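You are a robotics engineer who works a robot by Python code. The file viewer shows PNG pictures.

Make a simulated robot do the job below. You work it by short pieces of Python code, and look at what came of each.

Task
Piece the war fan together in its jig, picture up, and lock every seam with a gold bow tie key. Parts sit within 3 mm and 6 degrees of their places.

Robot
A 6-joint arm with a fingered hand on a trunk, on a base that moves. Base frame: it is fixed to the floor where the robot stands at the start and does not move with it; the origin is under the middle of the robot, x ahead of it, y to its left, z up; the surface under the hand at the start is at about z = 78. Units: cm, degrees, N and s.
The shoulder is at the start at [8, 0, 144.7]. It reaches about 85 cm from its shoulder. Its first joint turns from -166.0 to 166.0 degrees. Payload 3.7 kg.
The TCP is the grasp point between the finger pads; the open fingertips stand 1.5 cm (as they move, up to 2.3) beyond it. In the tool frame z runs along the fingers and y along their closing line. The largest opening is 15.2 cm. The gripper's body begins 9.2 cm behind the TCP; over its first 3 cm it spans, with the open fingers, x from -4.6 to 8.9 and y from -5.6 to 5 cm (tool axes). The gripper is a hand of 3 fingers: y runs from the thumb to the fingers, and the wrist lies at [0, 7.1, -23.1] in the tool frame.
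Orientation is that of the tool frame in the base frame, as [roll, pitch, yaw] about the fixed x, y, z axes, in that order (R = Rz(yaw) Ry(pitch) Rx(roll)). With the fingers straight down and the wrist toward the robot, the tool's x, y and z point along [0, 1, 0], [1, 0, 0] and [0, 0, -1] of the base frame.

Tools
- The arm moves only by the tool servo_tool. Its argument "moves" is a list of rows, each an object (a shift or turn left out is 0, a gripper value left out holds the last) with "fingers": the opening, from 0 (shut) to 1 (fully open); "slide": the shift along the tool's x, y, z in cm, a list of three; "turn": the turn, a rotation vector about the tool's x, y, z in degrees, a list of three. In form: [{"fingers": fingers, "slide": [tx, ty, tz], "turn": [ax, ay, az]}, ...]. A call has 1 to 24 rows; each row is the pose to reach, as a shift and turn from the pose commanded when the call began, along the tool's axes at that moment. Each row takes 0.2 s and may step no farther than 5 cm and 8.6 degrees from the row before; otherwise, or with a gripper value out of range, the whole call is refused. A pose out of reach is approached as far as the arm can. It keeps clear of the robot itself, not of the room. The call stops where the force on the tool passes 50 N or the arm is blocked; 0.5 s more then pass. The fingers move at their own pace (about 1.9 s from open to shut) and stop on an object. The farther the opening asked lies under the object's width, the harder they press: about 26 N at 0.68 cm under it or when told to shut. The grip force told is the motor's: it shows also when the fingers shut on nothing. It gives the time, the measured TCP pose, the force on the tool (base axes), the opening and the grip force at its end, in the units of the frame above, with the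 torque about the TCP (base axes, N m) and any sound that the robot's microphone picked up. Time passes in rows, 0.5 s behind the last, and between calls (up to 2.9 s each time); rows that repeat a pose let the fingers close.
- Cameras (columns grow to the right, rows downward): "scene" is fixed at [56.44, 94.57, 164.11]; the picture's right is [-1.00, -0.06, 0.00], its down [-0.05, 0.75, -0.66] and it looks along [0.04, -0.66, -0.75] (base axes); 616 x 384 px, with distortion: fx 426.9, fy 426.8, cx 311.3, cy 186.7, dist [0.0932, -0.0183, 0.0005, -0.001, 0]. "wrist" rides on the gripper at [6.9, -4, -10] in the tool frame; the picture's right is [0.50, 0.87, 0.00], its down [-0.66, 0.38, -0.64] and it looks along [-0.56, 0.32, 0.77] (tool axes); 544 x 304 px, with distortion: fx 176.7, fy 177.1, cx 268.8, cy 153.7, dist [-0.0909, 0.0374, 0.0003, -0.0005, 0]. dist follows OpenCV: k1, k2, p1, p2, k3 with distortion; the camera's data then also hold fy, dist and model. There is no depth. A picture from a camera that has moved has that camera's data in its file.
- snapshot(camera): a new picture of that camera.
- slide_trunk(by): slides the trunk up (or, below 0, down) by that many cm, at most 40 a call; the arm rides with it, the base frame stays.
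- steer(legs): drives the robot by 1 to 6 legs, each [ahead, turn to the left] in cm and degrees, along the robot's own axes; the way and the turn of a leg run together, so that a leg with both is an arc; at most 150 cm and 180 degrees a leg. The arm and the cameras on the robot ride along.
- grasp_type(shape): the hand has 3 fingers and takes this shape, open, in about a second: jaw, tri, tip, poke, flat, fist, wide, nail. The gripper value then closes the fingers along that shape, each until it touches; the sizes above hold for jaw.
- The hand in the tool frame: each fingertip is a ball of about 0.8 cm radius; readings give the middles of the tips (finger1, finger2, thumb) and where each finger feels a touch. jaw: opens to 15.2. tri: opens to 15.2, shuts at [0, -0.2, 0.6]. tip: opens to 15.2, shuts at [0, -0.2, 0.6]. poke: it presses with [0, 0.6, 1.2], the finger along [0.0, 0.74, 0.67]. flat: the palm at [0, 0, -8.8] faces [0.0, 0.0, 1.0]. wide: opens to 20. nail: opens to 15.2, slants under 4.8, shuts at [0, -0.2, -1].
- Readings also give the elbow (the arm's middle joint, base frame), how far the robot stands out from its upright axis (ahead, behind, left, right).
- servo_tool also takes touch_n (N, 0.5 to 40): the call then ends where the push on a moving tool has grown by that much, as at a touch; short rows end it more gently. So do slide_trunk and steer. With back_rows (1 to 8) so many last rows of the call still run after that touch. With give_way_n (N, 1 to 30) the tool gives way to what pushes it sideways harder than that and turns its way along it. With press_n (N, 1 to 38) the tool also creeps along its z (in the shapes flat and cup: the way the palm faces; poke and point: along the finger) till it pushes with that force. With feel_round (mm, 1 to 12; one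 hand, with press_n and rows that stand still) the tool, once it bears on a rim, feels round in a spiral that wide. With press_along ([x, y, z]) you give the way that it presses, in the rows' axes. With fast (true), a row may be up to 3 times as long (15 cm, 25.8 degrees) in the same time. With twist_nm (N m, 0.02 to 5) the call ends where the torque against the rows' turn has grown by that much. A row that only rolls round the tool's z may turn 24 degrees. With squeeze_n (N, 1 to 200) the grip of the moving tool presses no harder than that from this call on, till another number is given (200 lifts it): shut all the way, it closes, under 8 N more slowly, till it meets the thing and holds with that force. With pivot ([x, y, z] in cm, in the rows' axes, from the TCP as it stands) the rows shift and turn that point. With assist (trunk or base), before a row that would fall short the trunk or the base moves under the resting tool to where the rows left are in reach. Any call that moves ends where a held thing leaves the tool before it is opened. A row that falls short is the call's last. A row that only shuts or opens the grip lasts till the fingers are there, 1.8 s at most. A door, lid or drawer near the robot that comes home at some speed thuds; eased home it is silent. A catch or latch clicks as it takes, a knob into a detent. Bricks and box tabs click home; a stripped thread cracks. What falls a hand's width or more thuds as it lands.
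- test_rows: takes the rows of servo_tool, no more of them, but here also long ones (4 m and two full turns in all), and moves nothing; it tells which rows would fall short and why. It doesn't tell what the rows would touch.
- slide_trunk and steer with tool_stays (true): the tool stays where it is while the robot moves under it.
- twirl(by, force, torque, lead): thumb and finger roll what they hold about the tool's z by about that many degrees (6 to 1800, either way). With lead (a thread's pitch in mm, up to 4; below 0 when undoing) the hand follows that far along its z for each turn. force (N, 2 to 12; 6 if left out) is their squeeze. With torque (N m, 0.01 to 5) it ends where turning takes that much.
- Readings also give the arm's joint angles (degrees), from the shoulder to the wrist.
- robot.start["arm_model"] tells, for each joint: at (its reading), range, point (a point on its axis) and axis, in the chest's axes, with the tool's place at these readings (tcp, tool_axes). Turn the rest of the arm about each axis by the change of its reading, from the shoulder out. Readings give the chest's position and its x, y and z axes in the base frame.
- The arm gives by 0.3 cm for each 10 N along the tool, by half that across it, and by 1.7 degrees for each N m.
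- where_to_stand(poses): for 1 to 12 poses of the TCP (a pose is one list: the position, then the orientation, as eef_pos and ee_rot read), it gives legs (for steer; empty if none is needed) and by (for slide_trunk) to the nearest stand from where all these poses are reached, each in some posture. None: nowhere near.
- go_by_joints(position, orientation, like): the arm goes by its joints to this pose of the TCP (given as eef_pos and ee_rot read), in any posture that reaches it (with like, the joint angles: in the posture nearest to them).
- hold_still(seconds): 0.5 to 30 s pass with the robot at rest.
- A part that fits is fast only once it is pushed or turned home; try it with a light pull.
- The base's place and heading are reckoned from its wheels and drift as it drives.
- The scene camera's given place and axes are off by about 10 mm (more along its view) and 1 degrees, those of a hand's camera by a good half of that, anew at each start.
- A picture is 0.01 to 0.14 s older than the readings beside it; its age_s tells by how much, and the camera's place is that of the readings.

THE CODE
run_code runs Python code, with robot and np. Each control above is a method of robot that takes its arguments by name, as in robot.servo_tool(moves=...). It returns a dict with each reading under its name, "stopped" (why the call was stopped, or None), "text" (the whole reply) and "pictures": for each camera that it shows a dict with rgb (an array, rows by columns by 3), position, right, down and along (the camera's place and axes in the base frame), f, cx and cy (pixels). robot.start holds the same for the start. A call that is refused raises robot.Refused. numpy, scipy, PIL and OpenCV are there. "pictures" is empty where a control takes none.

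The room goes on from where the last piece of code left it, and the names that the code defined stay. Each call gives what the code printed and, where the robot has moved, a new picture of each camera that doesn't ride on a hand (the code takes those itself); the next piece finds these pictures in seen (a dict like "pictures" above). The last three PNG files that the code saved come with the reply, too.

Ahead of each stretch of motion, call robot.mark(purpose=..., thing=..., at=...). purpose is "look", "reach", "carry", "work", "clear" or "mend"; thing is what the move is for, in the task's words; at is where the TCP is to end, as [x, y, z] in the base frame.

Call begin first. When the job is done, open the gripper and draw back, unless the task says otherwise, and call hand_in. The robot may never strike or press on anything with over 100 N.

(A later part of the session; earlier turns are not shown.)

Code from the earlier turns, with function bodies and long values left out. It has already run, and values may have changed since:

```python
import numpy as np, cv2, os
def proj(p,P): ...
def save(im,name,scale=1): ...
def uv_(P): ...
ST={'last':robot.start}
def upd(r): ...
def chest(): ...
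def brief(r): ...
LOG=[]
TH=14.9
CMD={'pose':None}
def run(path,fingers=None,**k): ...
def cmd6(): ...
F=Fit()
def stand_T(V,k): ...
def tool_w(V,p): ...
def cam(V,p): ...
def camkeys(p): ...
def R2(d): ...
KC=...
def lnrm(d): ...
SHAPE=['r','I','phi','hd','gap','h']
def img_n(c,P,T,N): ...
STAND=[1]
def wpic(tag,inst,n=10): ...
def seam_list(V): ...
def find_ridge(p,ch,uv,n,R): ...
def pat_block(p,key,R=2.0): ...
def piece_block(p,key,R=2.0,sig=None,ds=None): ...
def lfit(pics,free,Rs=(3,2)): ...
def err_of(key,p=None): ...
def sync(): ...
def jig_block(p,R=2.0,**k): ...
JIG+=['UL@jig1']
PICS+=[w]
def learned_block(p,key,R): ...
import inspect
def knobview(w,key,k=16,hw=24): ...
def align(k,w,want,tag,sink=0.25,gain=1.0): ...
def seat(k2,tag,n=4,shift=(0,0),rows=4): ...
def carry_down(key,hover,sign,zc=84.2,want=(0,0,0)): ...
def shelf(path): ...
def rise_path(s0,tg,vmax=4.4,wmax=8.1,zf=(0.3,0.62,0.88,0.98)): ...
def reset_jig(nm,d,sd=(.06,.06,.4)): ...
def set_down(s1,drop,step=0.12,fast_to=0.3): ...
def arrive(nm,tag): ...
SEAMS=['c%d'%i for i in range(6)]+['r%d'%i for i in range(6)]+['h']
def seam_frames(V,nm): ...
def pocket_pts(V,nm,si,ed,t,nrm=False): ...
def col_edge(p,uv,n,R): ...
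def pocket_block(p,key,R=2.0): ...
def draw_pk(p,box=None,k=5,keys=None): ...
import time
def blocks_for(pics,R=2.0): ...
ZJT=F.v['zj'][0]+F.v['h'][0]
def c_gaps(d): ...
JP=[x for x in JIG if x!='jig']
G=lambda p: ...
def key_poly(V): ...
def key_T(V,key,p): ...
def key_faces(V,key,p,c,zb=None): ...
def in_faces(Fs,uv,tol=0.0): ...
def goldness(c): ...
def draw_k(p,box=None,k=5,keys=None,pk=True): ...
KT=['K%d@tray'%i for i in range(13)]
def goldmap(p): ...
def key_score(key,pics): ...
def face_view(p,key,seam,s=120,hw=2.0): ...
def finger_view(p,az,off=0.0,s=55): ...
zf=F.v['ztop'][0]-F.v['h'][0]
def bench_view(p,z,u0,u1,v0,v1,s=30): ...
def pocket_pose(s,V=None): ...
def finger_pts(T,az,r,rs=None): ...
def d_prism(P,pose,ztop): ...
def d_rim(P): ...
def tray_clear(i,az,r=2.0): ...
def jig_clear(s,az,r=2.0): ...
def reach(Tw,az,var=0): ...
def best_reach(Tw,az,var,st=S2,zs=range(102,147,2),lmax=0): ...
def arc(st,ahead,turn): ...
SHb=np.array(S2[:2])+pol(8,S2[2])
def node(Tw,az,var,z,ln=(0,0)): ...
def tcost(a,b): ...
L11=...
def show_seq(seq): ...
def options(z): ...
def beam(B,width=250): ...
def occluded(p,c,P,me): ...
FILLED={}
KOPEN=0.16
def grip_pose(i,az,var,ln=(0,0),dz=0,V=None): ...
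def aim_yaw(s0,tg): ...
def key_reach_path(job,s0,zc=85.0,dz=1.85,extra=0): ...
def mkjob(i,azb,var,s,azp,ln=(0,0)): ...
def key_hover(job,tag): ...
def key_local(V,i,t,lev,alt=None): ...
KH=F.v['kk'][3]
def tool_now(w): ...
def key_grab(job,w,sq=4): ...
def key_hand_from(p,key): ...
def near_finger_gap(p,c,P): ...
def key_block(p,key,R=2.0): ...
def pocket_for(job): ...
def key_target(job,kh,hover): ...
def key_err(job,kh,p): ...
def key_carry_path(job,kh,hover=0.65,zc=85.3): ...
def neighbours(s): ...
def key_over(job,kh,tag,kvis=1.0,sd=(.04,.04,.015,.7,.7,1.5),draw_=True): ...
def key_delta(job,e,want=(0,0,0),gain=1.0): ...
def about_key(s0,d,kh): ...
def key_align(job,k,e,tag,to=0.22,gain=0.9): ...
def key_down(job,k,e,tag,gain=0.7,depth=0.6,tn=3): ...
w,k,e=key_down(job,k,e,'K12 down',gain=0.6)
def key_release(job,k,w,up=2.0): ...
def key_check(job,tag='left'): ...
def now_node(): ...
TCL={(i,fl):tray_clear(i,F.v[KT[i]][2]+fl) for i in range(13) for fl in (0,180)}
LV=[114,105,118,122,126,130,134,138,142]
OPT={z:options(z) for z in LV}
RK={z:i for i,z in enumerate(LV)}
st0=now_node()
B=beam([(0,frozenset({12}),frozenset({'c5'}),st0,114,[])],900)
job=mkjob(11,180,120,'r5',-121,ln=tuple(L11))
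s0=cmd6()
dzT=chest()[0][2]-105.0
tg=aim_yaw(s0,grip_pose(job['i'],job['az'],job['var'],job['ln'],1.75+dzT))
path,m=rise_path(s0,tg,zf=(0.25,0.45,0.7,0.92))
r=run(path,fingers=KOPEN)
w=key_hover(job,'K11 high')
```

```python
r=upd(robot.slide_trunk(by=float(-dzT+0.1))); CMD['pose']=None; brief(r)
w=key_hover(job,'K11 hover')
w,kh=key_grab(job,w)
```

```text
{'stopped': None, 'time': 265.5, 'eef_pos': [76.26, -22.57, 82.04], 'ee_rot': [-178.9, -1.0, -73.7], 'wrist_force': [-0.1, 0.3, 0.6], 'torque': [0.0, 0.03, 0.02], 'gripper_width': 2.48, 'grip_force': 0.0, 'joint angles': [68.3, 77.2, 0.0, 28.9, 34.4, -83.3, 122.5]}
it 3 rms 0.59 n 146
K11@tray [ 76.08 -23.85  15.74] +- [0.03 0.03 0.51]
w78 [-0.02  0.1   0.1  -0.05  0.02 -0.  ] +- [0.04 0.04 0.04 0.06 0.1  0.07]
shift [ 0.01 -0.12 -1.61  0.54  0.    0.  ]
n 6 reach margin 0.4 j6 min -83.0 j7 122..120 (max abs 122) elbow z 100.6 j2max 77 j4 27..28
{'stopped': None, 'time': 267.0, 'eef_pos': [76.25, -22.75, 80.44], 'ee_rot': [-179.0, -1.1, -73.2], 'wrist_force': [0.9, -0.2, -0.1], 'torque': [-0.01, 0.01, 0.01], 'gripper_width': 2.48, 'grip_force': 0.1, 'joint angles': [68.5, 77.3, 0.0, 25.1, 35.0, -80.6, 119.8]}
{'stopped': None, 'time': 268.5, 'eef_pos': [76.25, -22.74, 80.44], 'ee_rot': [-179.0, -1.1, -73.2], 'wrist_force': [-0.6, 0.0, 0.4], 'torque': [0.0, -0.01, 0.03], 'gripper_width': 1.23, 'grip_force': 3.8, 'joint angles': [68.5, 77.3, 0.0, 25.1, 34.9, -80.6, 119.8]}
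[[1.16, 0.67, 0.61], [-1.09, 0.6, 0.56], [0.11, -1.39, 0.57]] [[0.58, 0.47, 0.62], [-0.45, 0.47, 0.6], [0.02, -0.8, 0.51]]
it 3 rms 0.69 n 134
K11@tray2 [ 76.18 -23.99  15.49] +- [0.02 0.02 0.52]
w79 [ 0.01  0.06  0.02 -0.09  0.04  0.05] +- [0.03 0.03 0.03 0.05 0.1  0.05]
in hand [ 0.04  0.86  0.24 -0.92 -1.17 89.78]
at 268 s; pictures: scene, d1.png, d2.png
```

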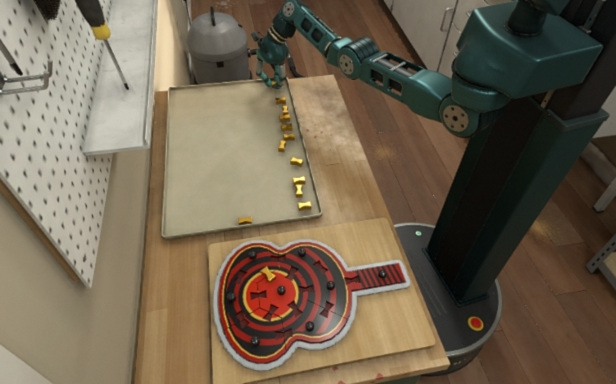

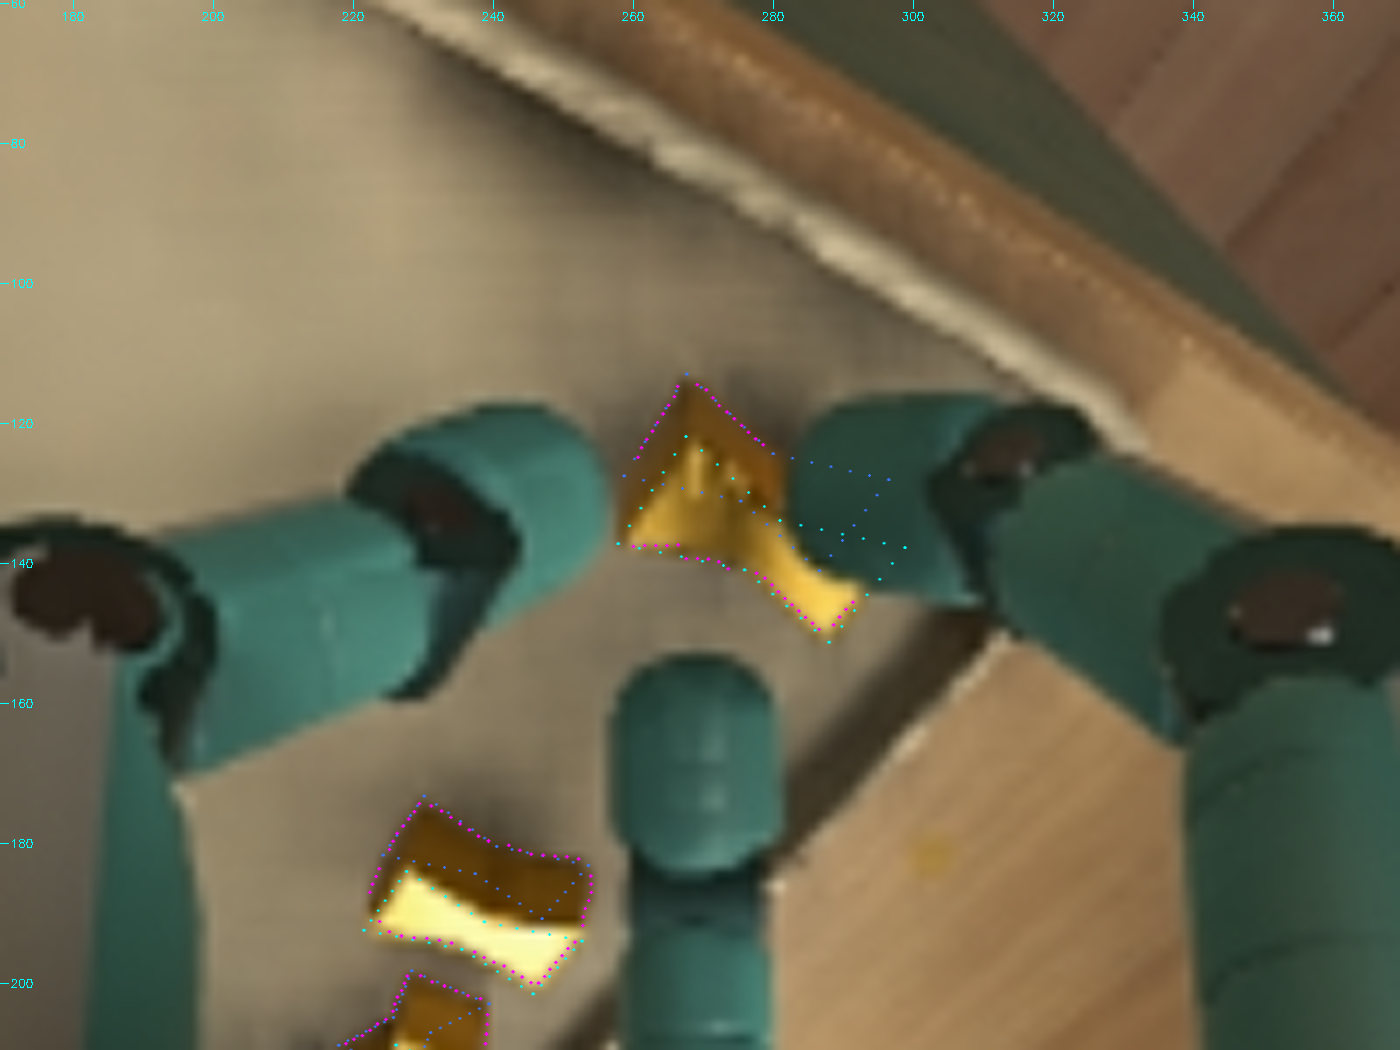

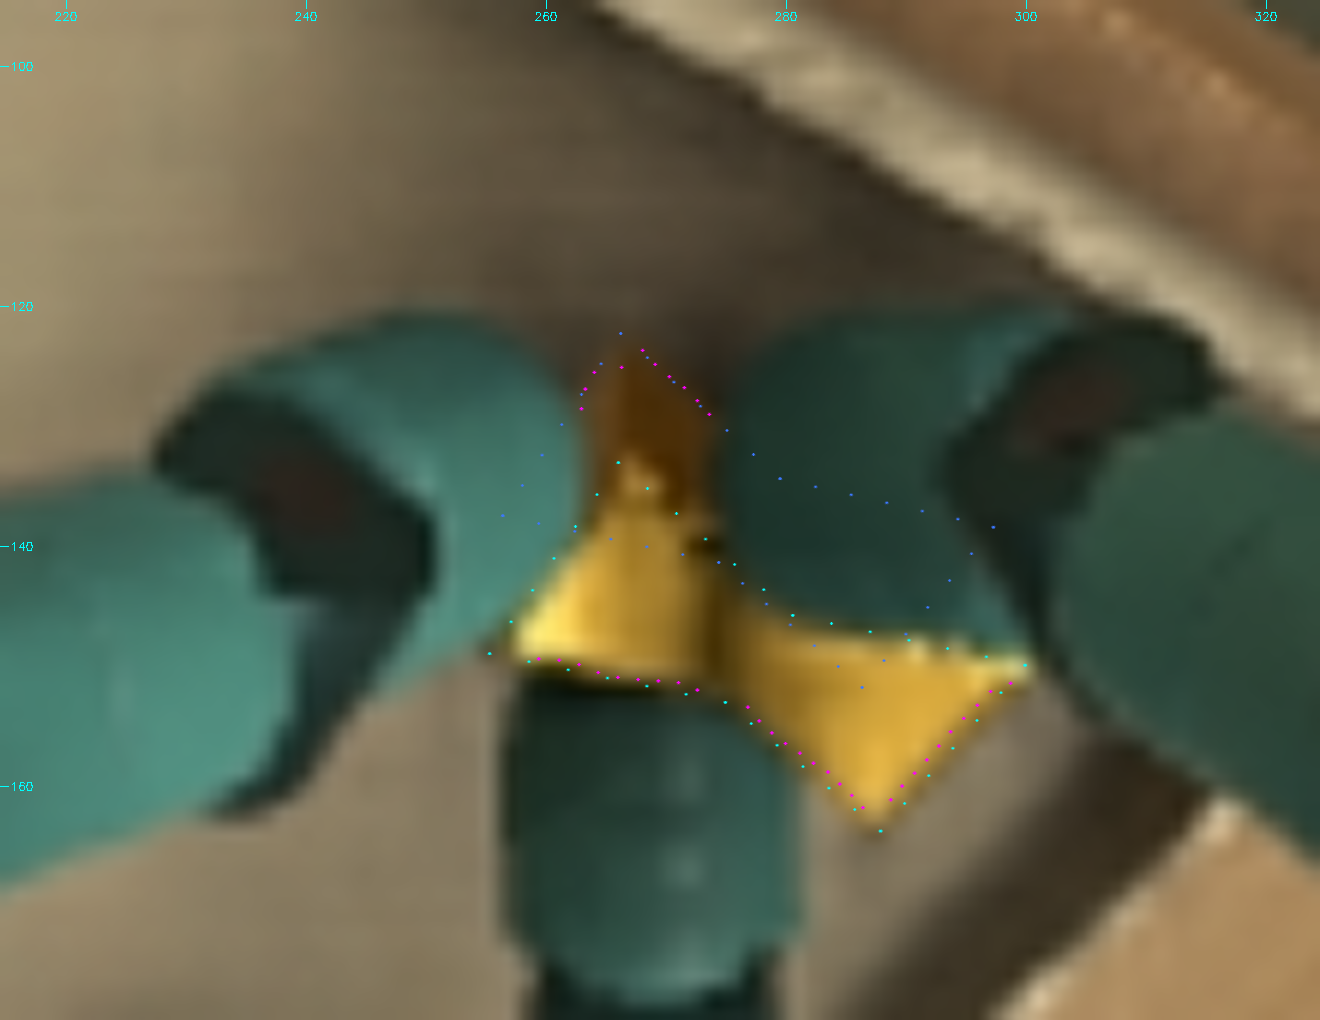

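```python
def key_carry(job,kh,zc=85.3,hover=0.6):
    path,m=key_carry_path(job,kh,hover,zc); assert m>0.3, m
    robot.mark(purpose='carry',thing='gold bow tie key',at=[float(path[-1][0]),float(path[-1][1]),82.4])
    r=run(path); assert r['stopped'] is None and r['grip_force']>2.5 and r['gripper_width']>0.7
    return key_over(job,kh,'K%d over'%job['i'])
path,m=key_carry_path(job,kh); print(path.round(1),m)
if m>0.4: w,k,e=key_carry(job,kh)
```

```text
shape [-1.  -0.6 -0.4 -0.2 -0.  -0.  -0.  -0.  -0. ] worst margin 0.44
n 21 reach margin 0.4 j6 min -101.9 j7 122..148 (max abs 149) elbow z 90.5 j2max 79 j4 27..76
[[ 76.2 -22.6  80.6 -73.1   1.1   1. ]
 [ 76.2 -22.6  81.2 -73.1   1.1   1. ]
 [ 76.2 -22.6  82.8 -73.1   1.1   1. ]
 [ 77.3 -20.2  84.  -71.3   1.1   1. ]
 [ 79.  -16.3  84.6 -68.4   1.1   1. ]
 [ 80.6 -12.4  84.9 -65.4   1.1   1. ]
 [ 82.3  -8.5  85.  -62.4   1.1   1. ]
 [ 83.8  -4.5  85.2 -59.4   1.1   1. ]
 [ 85.1  -0.4  85.3 -56.3   1.    1. ]
 [ 85.7   3.8  85.3 -53.1   1.    1.1]
 [ 85.6   8.1  85.3 -49.9   1.    1.1]
 [ 85.5  12.3  85.3 -46.7   1.    1.1]
 [ 85.3  16.6  85.3 -43.6   1.    1.1]
 [ 85.   20.8  85.3 -40.4   1.    1.1]
 [ 84.7  25.1  85.3 -37.2   1.    1.1]
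 [ 84.2  29.3  85.3 -33.8   1.    1.1]
 [ 83.   33.4  85.1 -30.6   1.    1.1]
 [ 81.2  37.3  85.  -27.4   1.    1.1]
 [ 79.3  41.1  84.8 -24.1   0.9   1.1]
 [ 77.2  44.8  84.7 -20.8   0.9   1.1]
 [ 74.8  48.3  84.7 -17.5   0.9   1.2]
 [ 72.9  50.8  84.6 -15.1   0.9   1.2]
 [ 72.7  51.   83.4 -14.8   0.9   1.2]] 0.443783836849839
shape [-1.  -0.6 -0.4 -0.2 -0.  -0.  -0.  -0.  -0. ] worst margin 0.44
n 21 reach margin 0.4 j6 min -101.9 j7 122..148 (max abs 149) elbow z 90.5 j2max 79 j4 27..76
{'stopped': None, 'time': 273.5, 'eef_pos': [73.15, 51.05, 83.0], 'ee_rot': [-179.4, -1.3, -15.2], 'wrist_force': [-0.2, -0.3, 0.1], 'torque': [0.02, -0.01, 0.01], 'gripper_width': 1.23, 'grip_force': 3.9, 'joint angles': [-5.9, 58.9, 0.0, 74.4, 26.6, -99.9, 147.9]}
it 3 rms 1.22 n 460
it 2 rms 1.01 n 492
K11@hand80 [ 0.03  0.89  0.23 -1.23 -1.09 88.87] +- [0.02 0.02 0.01 0.63 0.65 0.63]
w80 [-0.06 -0.    0.    0.05 -0.36 -0.2 ] +- [0.   0.02 0.01 0.04 0.06 0.06]
K11 over err [-0.06  0.36 -1.47  0.29] halves [-0.06 -0.03]
at 273 s; pictures: scene, d1.png
```

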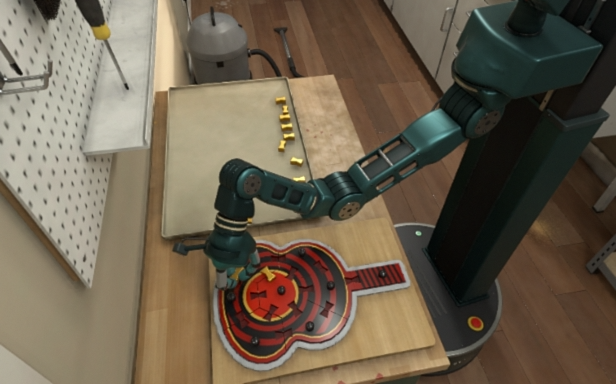

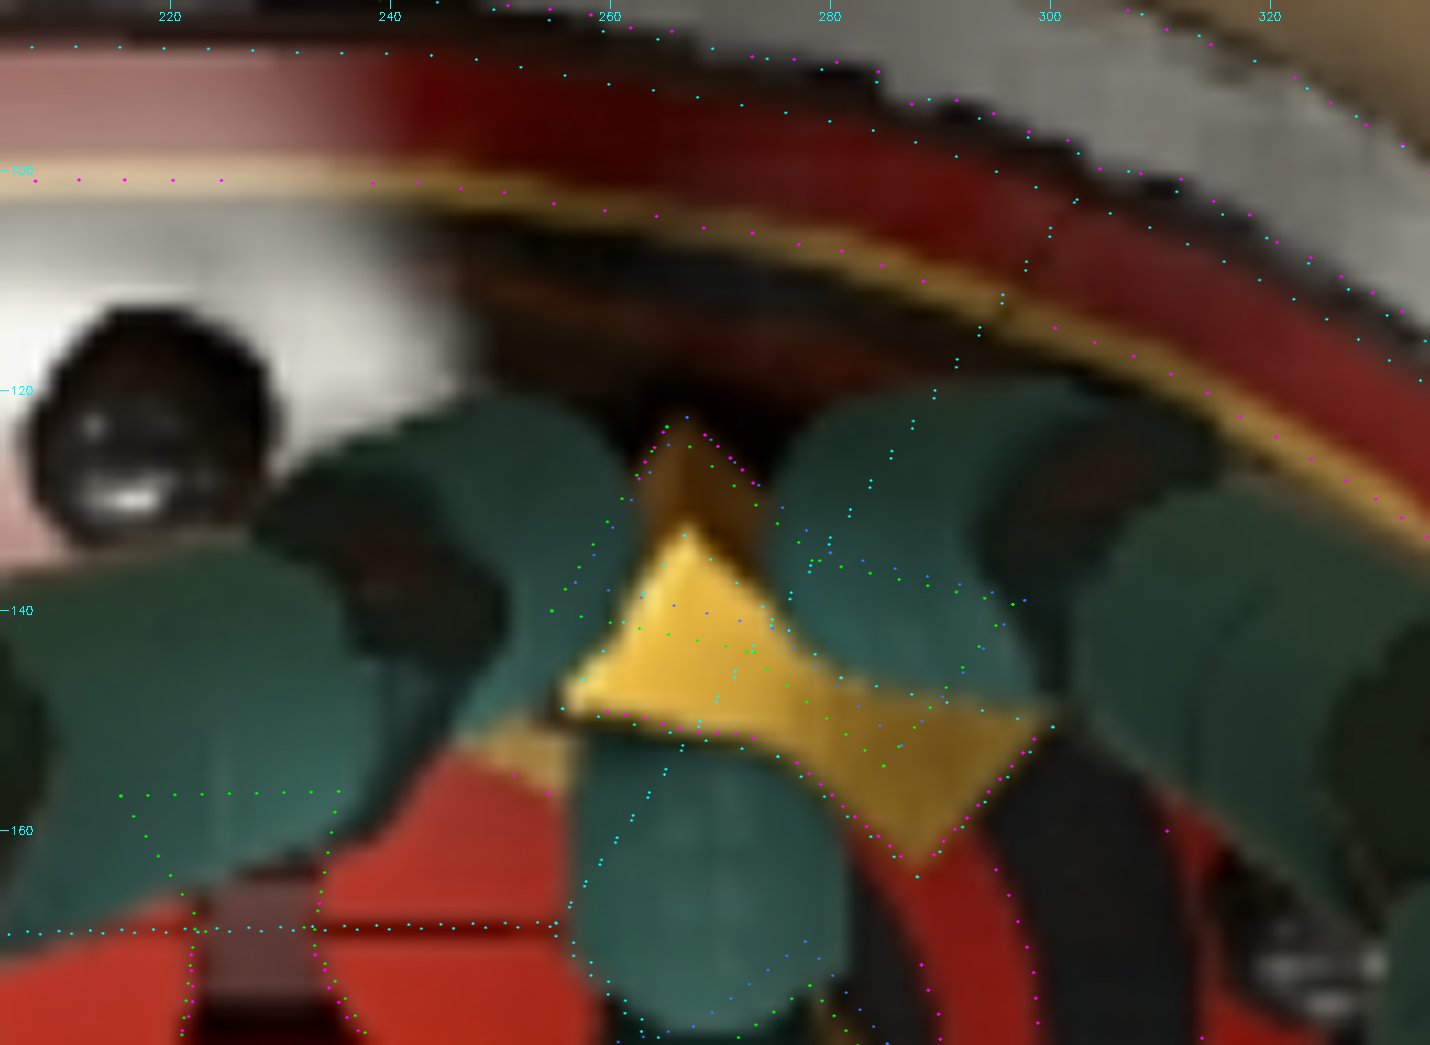

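```python
for x in neighbours(job['s']): F.v[x][:]=F.m[x]
F.sd[w['id']]=np.array([.3,.3,.2,.2,.2,.3])
lfit([w],[k],Rs=(4,3,2)); F.show(w['id']); print(key_err(job,k,w).round(2),pocket_pose(job['s'])[1].round(2))
for x in JP: F.m[x]=F.v[x].copy(); F.sd[x]=np.array([.03,.03,.2])
lfit([w,LOG[76],LOG[73],LOG[70]],[k]+JP,Rs=(2.5,1.8)); F.show(w['id']); e=key_err(job,k,w); print(e.round(2),pocket_pose(job['s'])[1].round(2),{kk:err_of(kk)[:3] for kk in JP})
save(draw_k(w,k=3),'d1.png'); save(draw_k(LOG[76],(200,340,20,130),10),'d2.png')
```

```text
it 2 rms 1.04 n 463
w80 [-0.04 -0.03 -0.    0.11 -0.35 -0.31] +- [0.   0.01 0.01 0.04 0.06 0.06]
[-0.03  0.31 -1.52  0.28] [-0.02 -0.03]
it 3 rms 0.69 n 3179
w80 [-0.06 -0.04  0.01  0.1  -0.39 -0.32] +- [0.   0.02 0.01 0.05 0.06 0.07]
[-0.03  0.36 -1.59  0.3 ] [ 0.   -0.01] {'UR@jig2': array([-0.02, -0.07,  0.05]), 'UL@jig2': array([0.01, 0.08, 0.15]), 'B@jig133': array([ 0.02, -0.03,  0.27]), 'H@jig141': array([-0.1 , -0.05,  0.42]), 'T@jig148': array([-0.04, -0.06,  0.39]), 'LR@jig156': array([-0.04, -0.01, -0.27]), 'LL@jig163': array([ 0.01, -0.01,  0.23]), 'C@jig169': array([-0.09, -0.  ,  0.07])}
at 273 s; pictures: d1.png, d2.png
```

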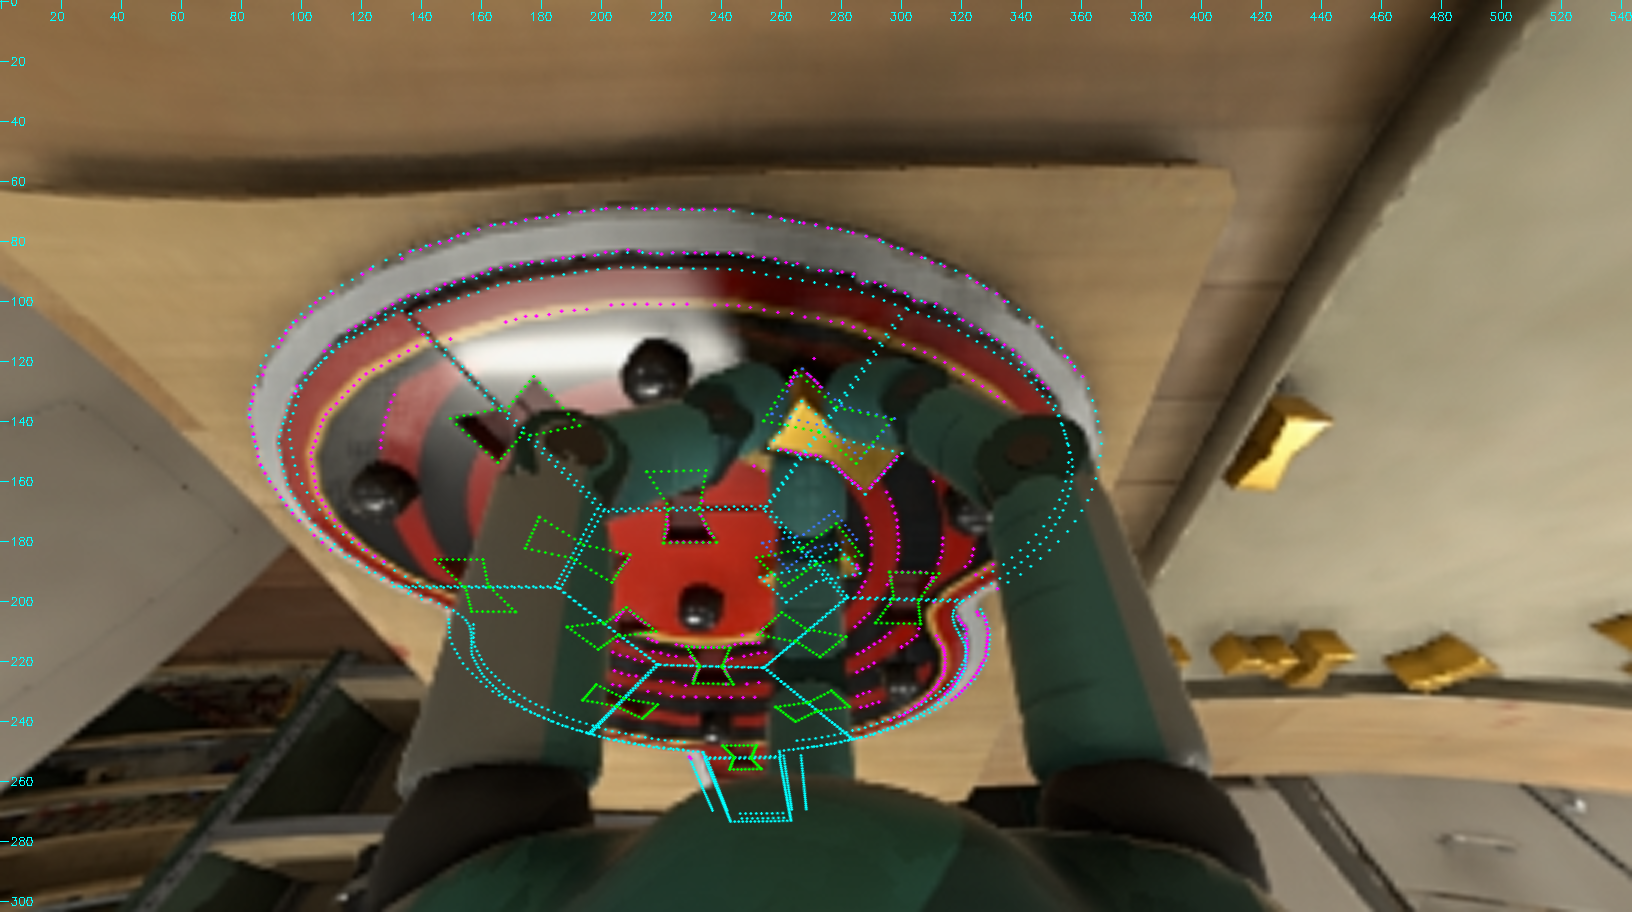

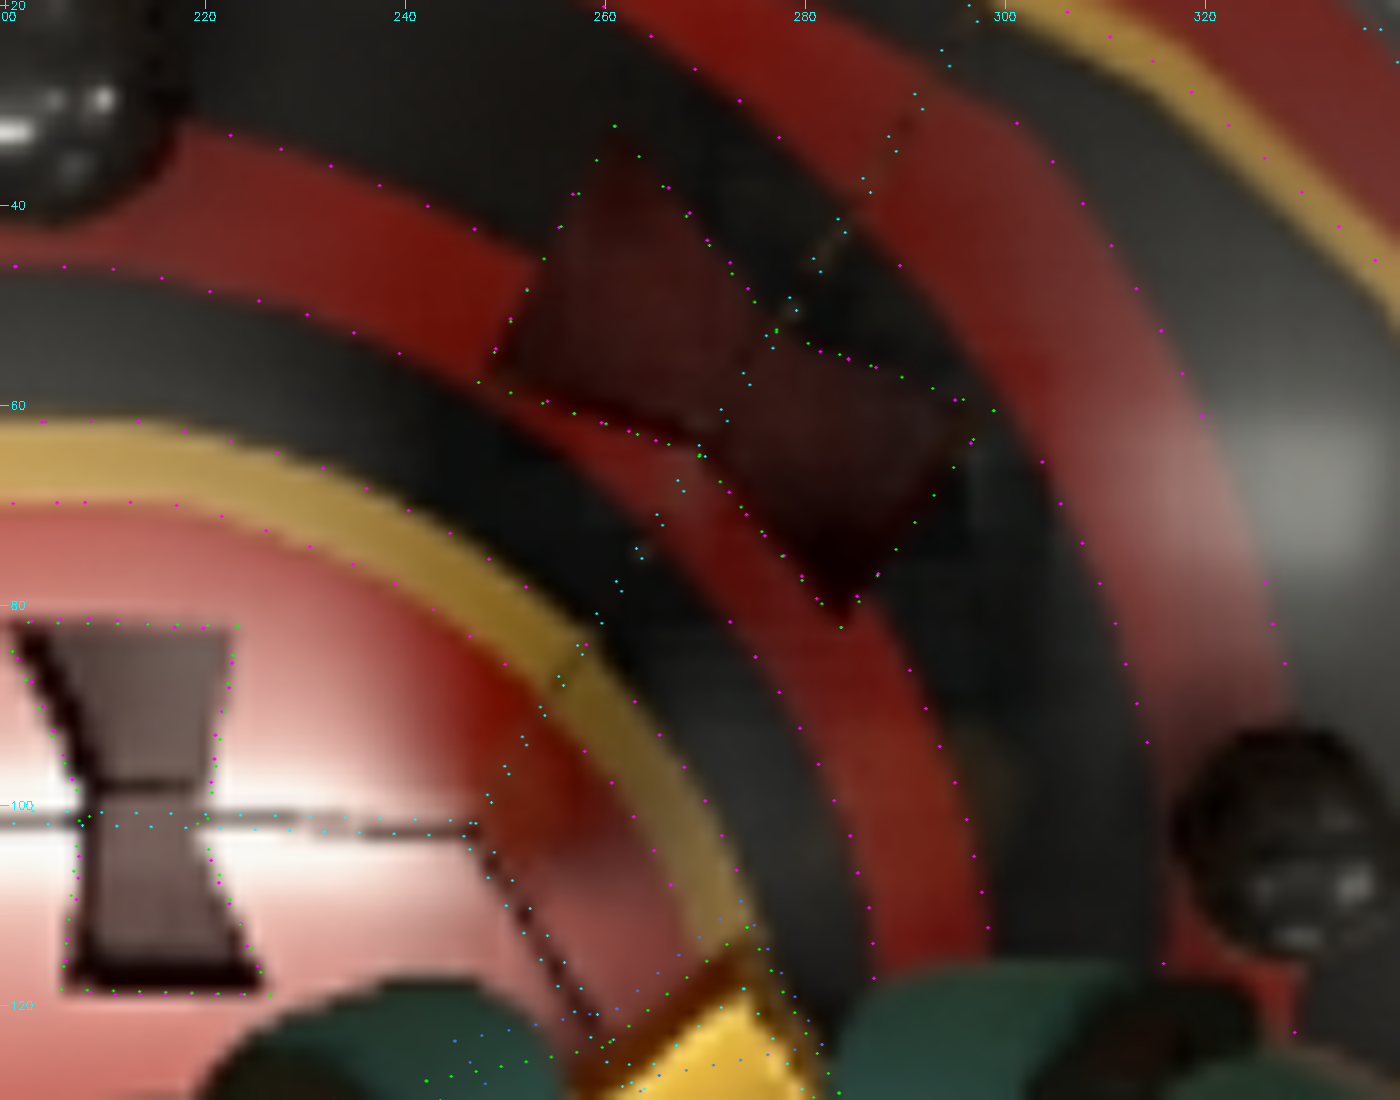

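```python
def seam_pts(V,ka,kb,s,t):
    A,B=seam_list(V)[s]; P=A+np.outer(t,B-A); out=0
    for x in (ka,kb): q=V[x]; out=out+((P-KC[x.split('@')[0]])@R2(q[2]).T+q[:2])/2
    return np.c_[out,np.full(len(t),V['zj'][0]+V['h'][0])]
def seam_block(p,s,R=2.0):
    V=F.v; none=(lambda V:np.zeros(0)),[]; nb=neighbours(s)
    if not all(x in p['inst'] for x in nb): return none
    c=cam(V,p); A,B=seam_list(V)[s]; L=np.linalg.norm(B-A); d=np.arange(0.3,L-0.29,0.3); t=d[np.abs(d-L/2)>0.85]/L
    P=seam_pts(V,*nb,s,t); T=P[-1]-P[0]; T=np.tile(T/np.linalg.norm(T),(len(t),1)); N=np.c_[lnrm(T[:,:2]),0*t]; uv,n=img_n(c,P,T,N)
    ok=(uv[:,0]>5)&(uv[:,0]<538)&(uv[:,1]>5)&(uv[:,1]<298)
    if ok.sum()<2: return none
    t,P,uv,n,N=[x[ok] for x in (t,P,uv,n,N)]; scale=np.abs(np.sum((proj(c,P+0.3*N)-uv)*n,1))/0.3
    off,ok=find_ridge(p,-p['rgb'][...,0]*1.6,uv,n,R); ok&=~occluded(p,c,P,None)&(scale>6)
    t,n,m=t[ok],n[ok],(uv+off[:,None]*n)[ok]
    def fn(V):
        if len(t)==0: return np.zeros(0)
        return np.sum((proj(cam(V,p),seam_pts(V,*nb,s,t))-m)*n,1)/0.45
    me=p.setdefault('meas',{}); me[nb[0]]=(np.vstack([me[nb[0]][0],m]) if nb[0] in me else m,uv)
    return fn,camkeys(p)+SHAPE+nb+['zj']
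def scaled(b,f): return (lambda V,fn=b[0]:fn(V)*f),b[1]
src=inspect.getsource(pat_block).replace("sig=0.4 if sc else 0.6;","sig=0.4 if sc else np.where(k<0,1.4,0.55);"); exec(src)
def blocks_for(pics,R=2.0):
    B=[]
    for p in pics:
        ww=p['id'][0]=='w'; Rr=R if ww else min(R,1.6)
        for key in p.get('inst',[]):
            if key=='jig': B.append(scaled(jig_block(p,Rr),0.4 if ww else 1))
            elif key[0]=='K': B.append(key_block(p,key,Rr))
            else:
                B.append(piece_block(p,key,Rr))
                if key[0]!='H': B.append(pat_block(p,key,Rr))
                elif ww and 'tray' not in key: B.append(scaled(learned_block(p,key,Rr),0.5))
                if ww: B.append(pocket_block(p,key,Rr))
        if ww and 'jig' in p.get('inst',[]): B+=[seam_block(p,s,min(Rr,2.5)) for s in SEAMS]
    return B
for p in (LOG[69],LOG[70],LOG[66]): p['inst']=[x for x in p['inst'] if '@tray' not in x]
RP=[LOG[i] for i in (80,76,75,74,73,70,69,68,67,66,63,56,48)]
for x in JP: F.m[x]=F.v[x].copy(); F.sd[x]=np.array([.04,.04,.3])
t0=time.time()
for R_ in (2.2,1.7): F.solve(blocks_for(RP,R_),[p['id'] for p in RP]+JP+[k,'K12@jig','sun','rad','pk','po','bp','I','phi','dg'],iters=3,verbose=True)
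print(time.time()-t0); F.show(w['id'],'pk','po','sun','K12@jig'); e=key_err(job,k,w); print(e.round(2),{kk:err_of(kk)[:3] for kk in JP}); print({s:pocket_pose(s)[1].round(2) for s in SEAMS})
save(draw_k(w,(120,360,85,235),7),'d1.png')
```

```text
it 2 rms 0.63 n 9945
it 2 rms 0.61 n 10025
25.40838885307312
w80 [-0.06  0.01 -0.02  0.   -0.31 -0.14] +- [0.01 0.02 0.02 0.07 0.07 0.07]
pk [0.51 0.97 1.67] +- [0. 0. 0.]
po [ 0.   -0.01  0.04 -0.02 -0.05  0.    0.03  0.03  0.03  0.    0.    0.02 -0.  ] +- [0.   0.01 0.01 0.01 0.01 0.01 0.01 0.01 0.02 0.01 0.01 0.01 0.02]
sun [3.6  0.01 0.99] +- [0. 0. 0.]
K12@jig [ 68.73  48.35 135.54  81.91] +- [0.04 0.02 0.79 0.06]
[-0.05  0.35 -1.37  0.27] {'UR@jig2': array([-0.01, -0.03, -0.07]), 'UL@jig2': array([0.01, 0.06, 0.25]), 'B@jig133': array([-0.01, -0.05,  0.07]), 'H@jig141': array([ 0.02, -0.03,  0.21]), 'T@jig148': array([-0.04, -0.04,  0.44]), 'LR@jig156': array([-0.02, -0.01, -0.01]), 'LL@jig163': array([ 0.  , -0.02,  0.38]), 'C@jig169': array([-0.08,  0.  ,  0.1 ])}
{'c0': array([ 0.04, -0.09]), 'c1': array([ 0.1 , -0.07]), 'c2': array([-0.05, -0.11]), 'c3': array([-0.07,  0.03]), 'c4': array([-0.03,  0.05]), 'c5': array([0.06, 0.05]), 'r0': array([ 0.07, -0.15]), 'r1': array([0.01, 0.02]), 'r2': array([ 0.03, -0.03]), 'r3': array([-0.04,  0.01]), 'r4': array([ 0.01, -0.01]), 'r5': array([-0.02, -0.01]), 'h': array([-0.04, -0.05])}
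at 273 s; pictures: d1.png
```

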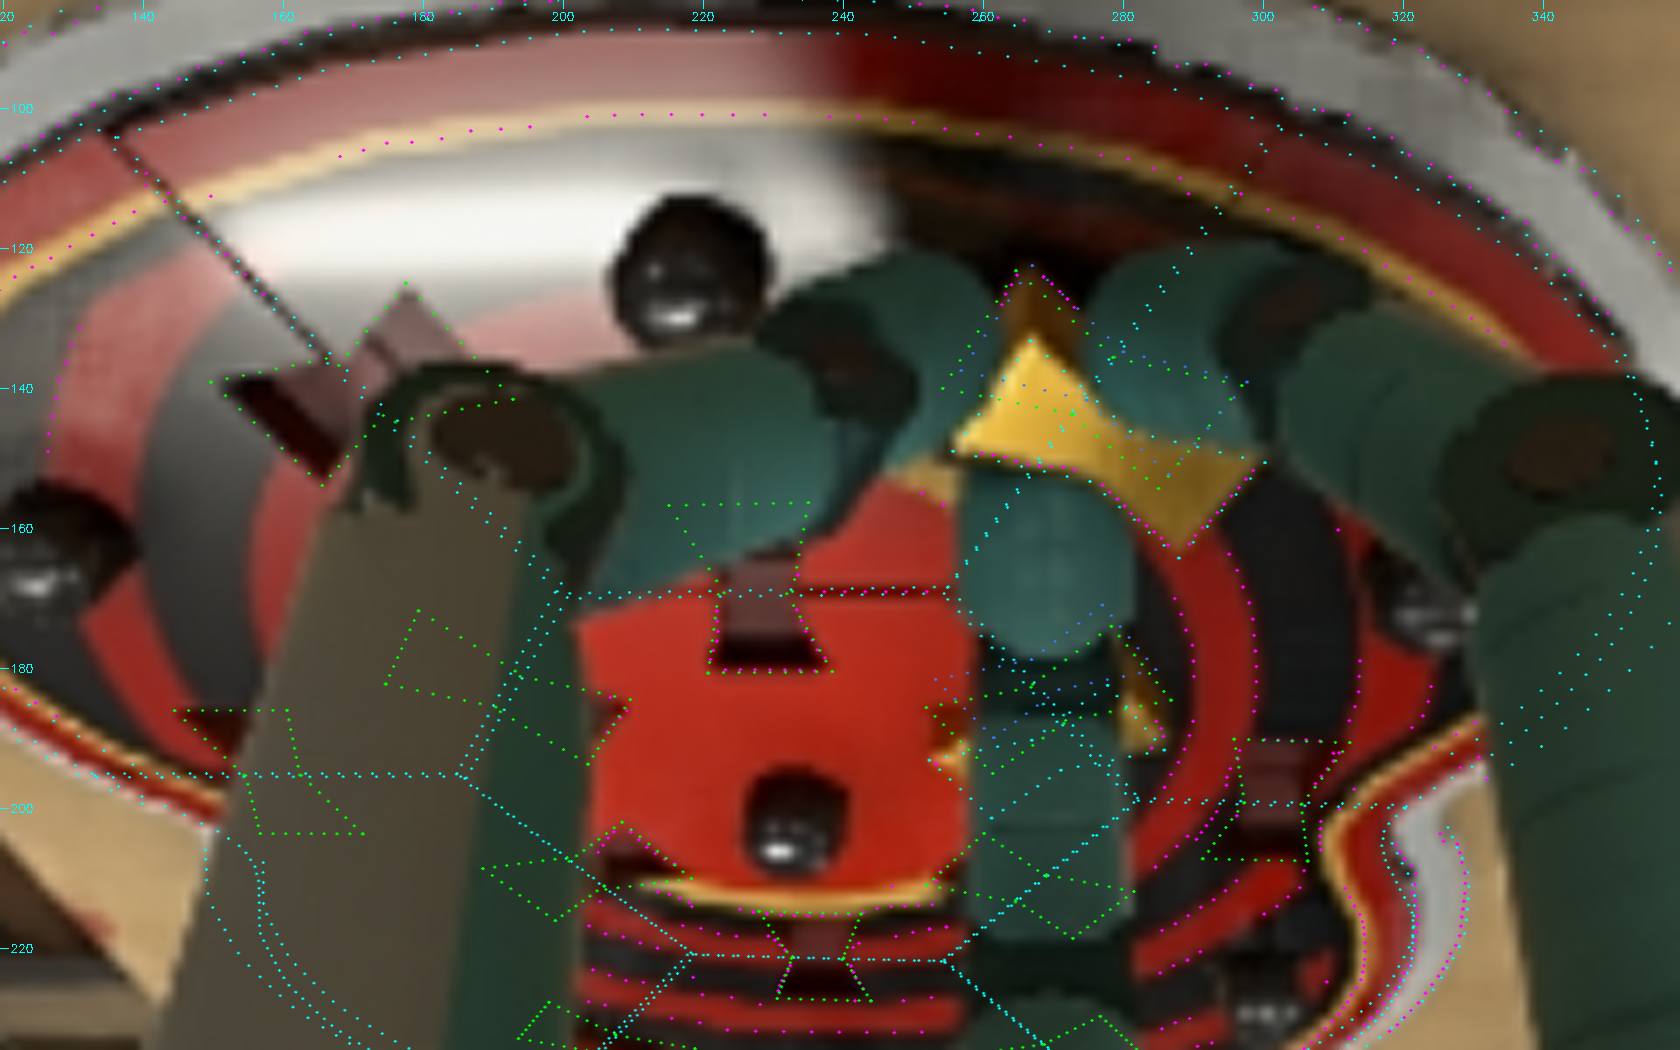

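```python
w,k,e=key_align(job,k,e,'K11 low',to=0.3,gain=0.85)
```

```text
{'stopped': None, 'time': 274.6, 'eef_pos': [72.77, 51.09, 83.0], 'ee_rot': [-179.4, -1.3, -14.0], 'wrist_force': [-0.3, 0.0, -0.4], 'torque': [-0.01, -0.01, -0.01], 'gripper_width': 1.23, 'grip_force': 3.6, 'joint angles': [-6.0, 58.6, 0.0, 75.1, 27.4, -100.6, 147.2]}
it 3 rms 0.79 n 547
it 2 rms 0.62 n 572
K11@hand81 [ 0.01  0.91  0.23 -1.1  -1.15 88.24] +- [0.02 0.02 0.01 0.63 0.65 0.63]
w81 [-0.15  0.03 -0.09  0.04 -0.18  0.06] +- [0.01 0.01 0.01 0.06 0.06 0.06]
K11 low err [-0.03 -0.06 -0.55  0.21] halves [-0.03 -0.03]
at 275 s; pictures: scene, d1.png
```

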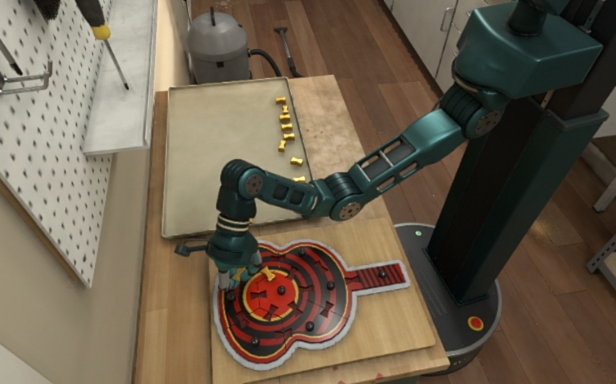

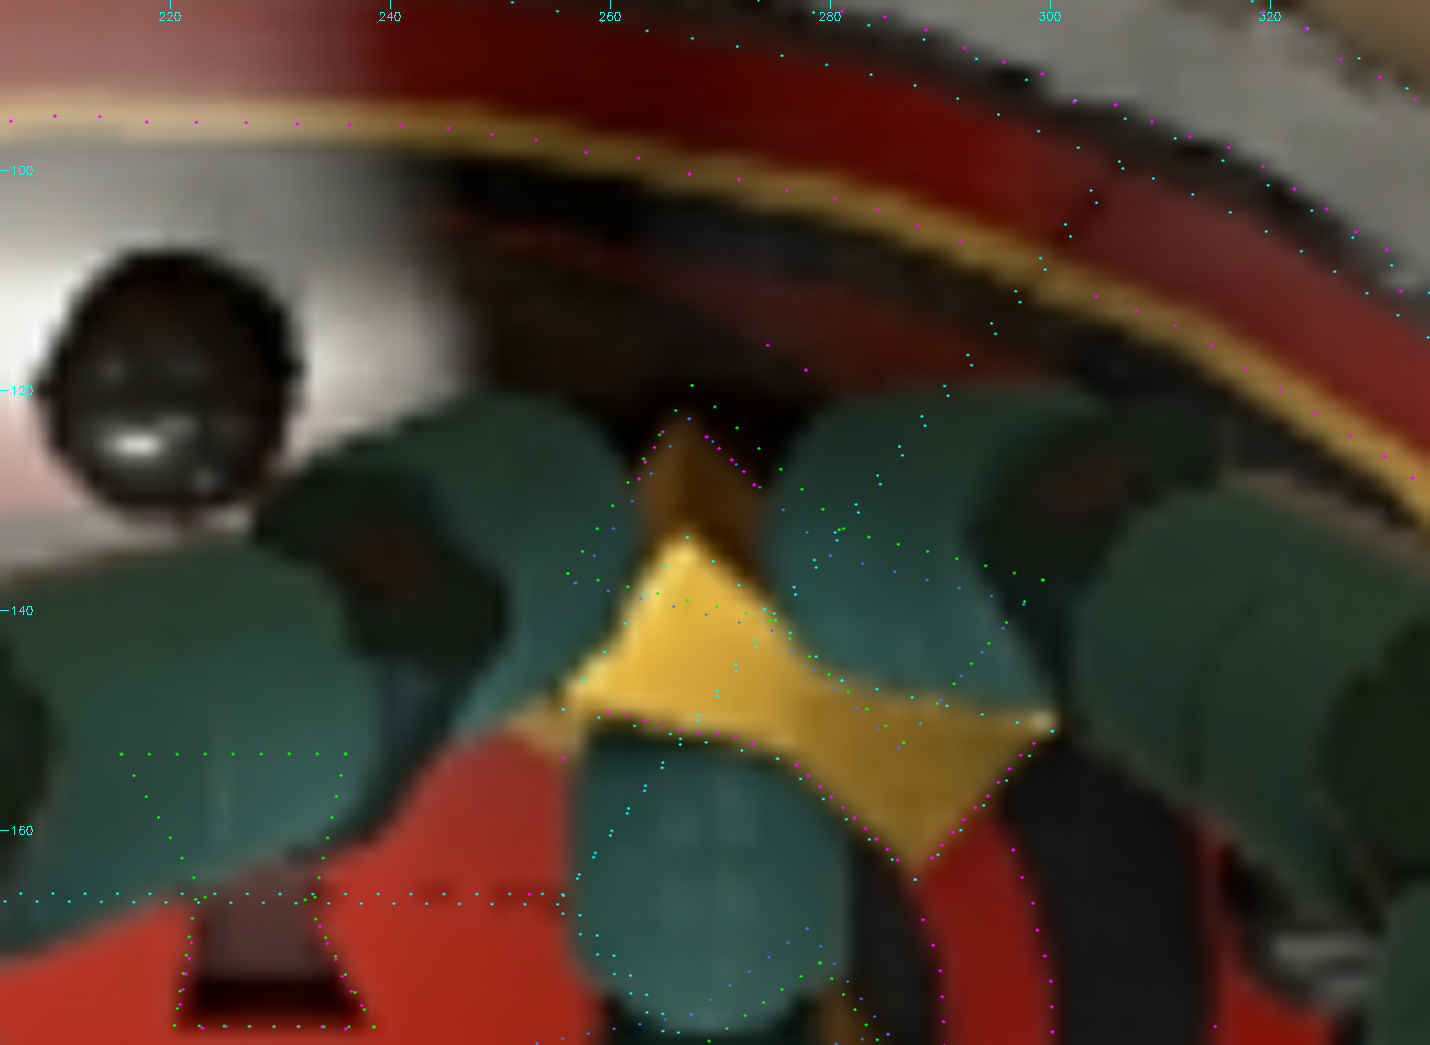

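```python
w,k,e=key_down(job,k,e,'K11 down',gain=0.75,depth=0.45)
print('tips over the fan %.2f'%(tool_w(F.v,w)[0][2]-1.58-ZJT))
```

```text
{'stopped': None, 'time': 276.1, 'eef_pos': [72.78, 51.03, 82.38], 'ee_rot': [-179.4, -1.3, -13.4], 'wrist_force': [0.2, -0.3, 0.0], 'torque': [-0.03, 0.01, -0.08], 'gripper_width': 1.24, 'grip_force': 4.2, 'joint angles': [-5.9, 58.0, 0.0, 75.0, 27.6, -100.2, 146.5]}
[[0.62, 0.5, 0.57], [-0.49, 0.51, 0.58], [-0.01, -0.78, 0.47]]
it 3 rms 0.75 n 529
it 1 rms 0.6 n 565
K11@hand82 [-0.01  0.95  0.24 -1.29 -1.25 87.28] +- [0.02 0.02 0.01 0.63 0.68 0.68]
w82 [-0.05  0.07  0.04  0.03 -0.15 -0.02] +- [0.01 0.01 0.01 0.06 0.06 0.06]
K11 down err [ 0.08 -0.04 -1.   -0.37] halves [-0.05  0.01]
tips over the fan -0.05
at 276 s; pictures: scene, d1.png
```

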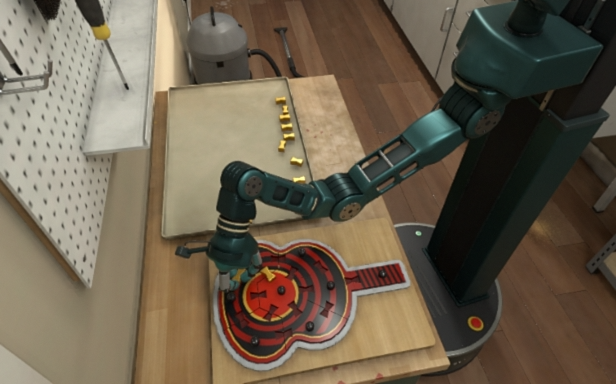

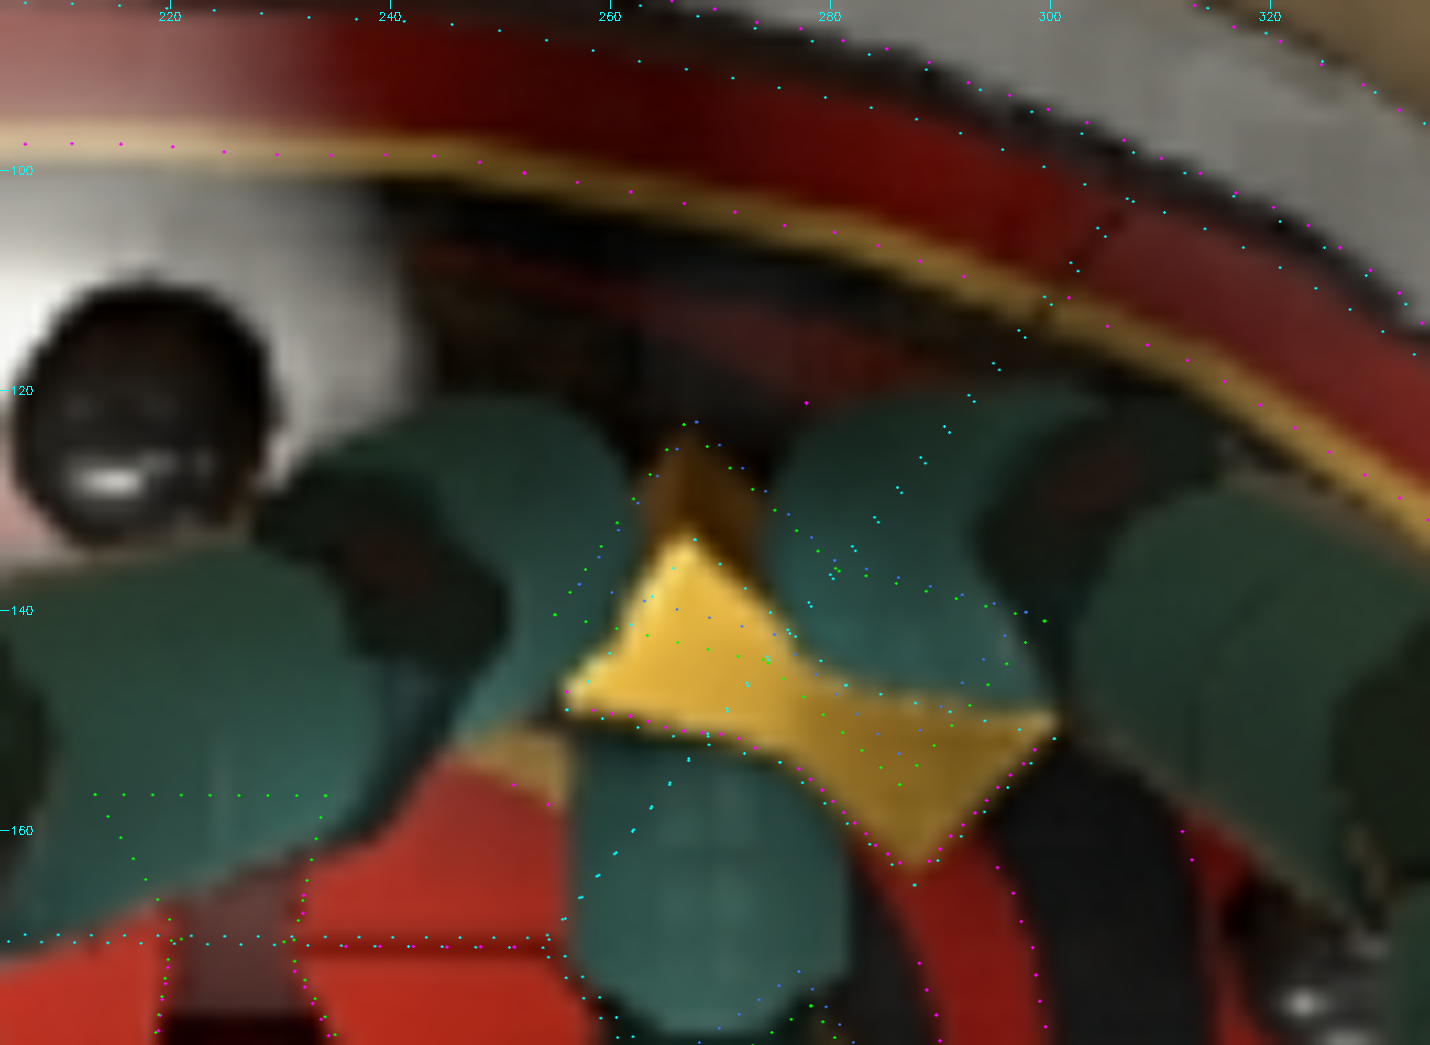

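```python
def key_over(job,kh,tag,kvis=1.0,sd=(.025,.025,.012,.5,.5,0.8),draw_=True):
    k='K%d@hand%d'%(job['i'],len(LOG)); F.add(k,F.m['K%d@hand'%job['i']],list(sd),over=True)
    w=wpic(tag,[k]+JIG); w['filled']=list(FILLED); w['kvis']=kvis; F.sd[w['id']]=np.array([.15,.15,.1,.1,.1,.15]); PICS.append(w)
    lfit([w],[k],Rs=(3.5,))
    nb=neighbours(job['s'])
    for x in nb: F.m[x]=F.v[x].copy(); F.sd[x]=np.array([.015,.015,.1])
    lfit([w],[k]+nb,Rs=(2.2,1.6)); print('in hand change',(F.v[k]-F.m[k]).round(2),'n',len(w['meas'].get(k,[[]])[0])); e=key_err(job,k,w); print(tag,'err',e.round(2),'halves',pocket_pose(job['s'])[1].round(2))
    if draw_: save(draw_k(w,(205,335,85,180),9),'d1.png')
    return w,k,e
w=key_release(job,k,w,up=2.3)
r=upd(robot.slide_trunk(by=float(126-chest()[0][2]),tool_stays=True)); CMD['pose']=None; brief(r); print(chest()[0])
```

```text
{'stopped': None, 'time': 278.5, 'eef_pos': [72.72, 51.02, 84.78], 'ee_rot': [-179.4, -1.3, -13.4], 'wrist_force': [-0.5, 0.0, -0.1], 'torque': [-0.03, 0.05, 0.0], 'gripper_width': 2.44, 'grip_force': 0.1, 'joint angles': [-5.9, 60.6, 0.0, 74.7, 27.9, -102.3, 147.7]}
[]
it 2 rms 0.6 n 684
K11@jig [  74.7    49.19 -106.38   81.74] +- [0.05 0.04 1.07 0.09]
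key vs pocket [ 0. -0.] -0.1 foot depth 0.75
{'stopped': None, 'time': 282.1, 'eef_pos': [72.6, 51.02, 84.58], 'ee_rot': [-179.4, -1.3, -13.4], 'wrist_force': [0.7, -0.9, -0.4], 'torque': [0.01, 0.03, 0.01], 'gripper_width': 2.44, 'grip_force': 0.0, 'joint angles': [-5.9, 43.9, 0.0, 62.2, 28.0, -76.4, 134.1]}
[ 18.19  14.17 125.88]
at 282 s; pictures: scene, d2.png
```

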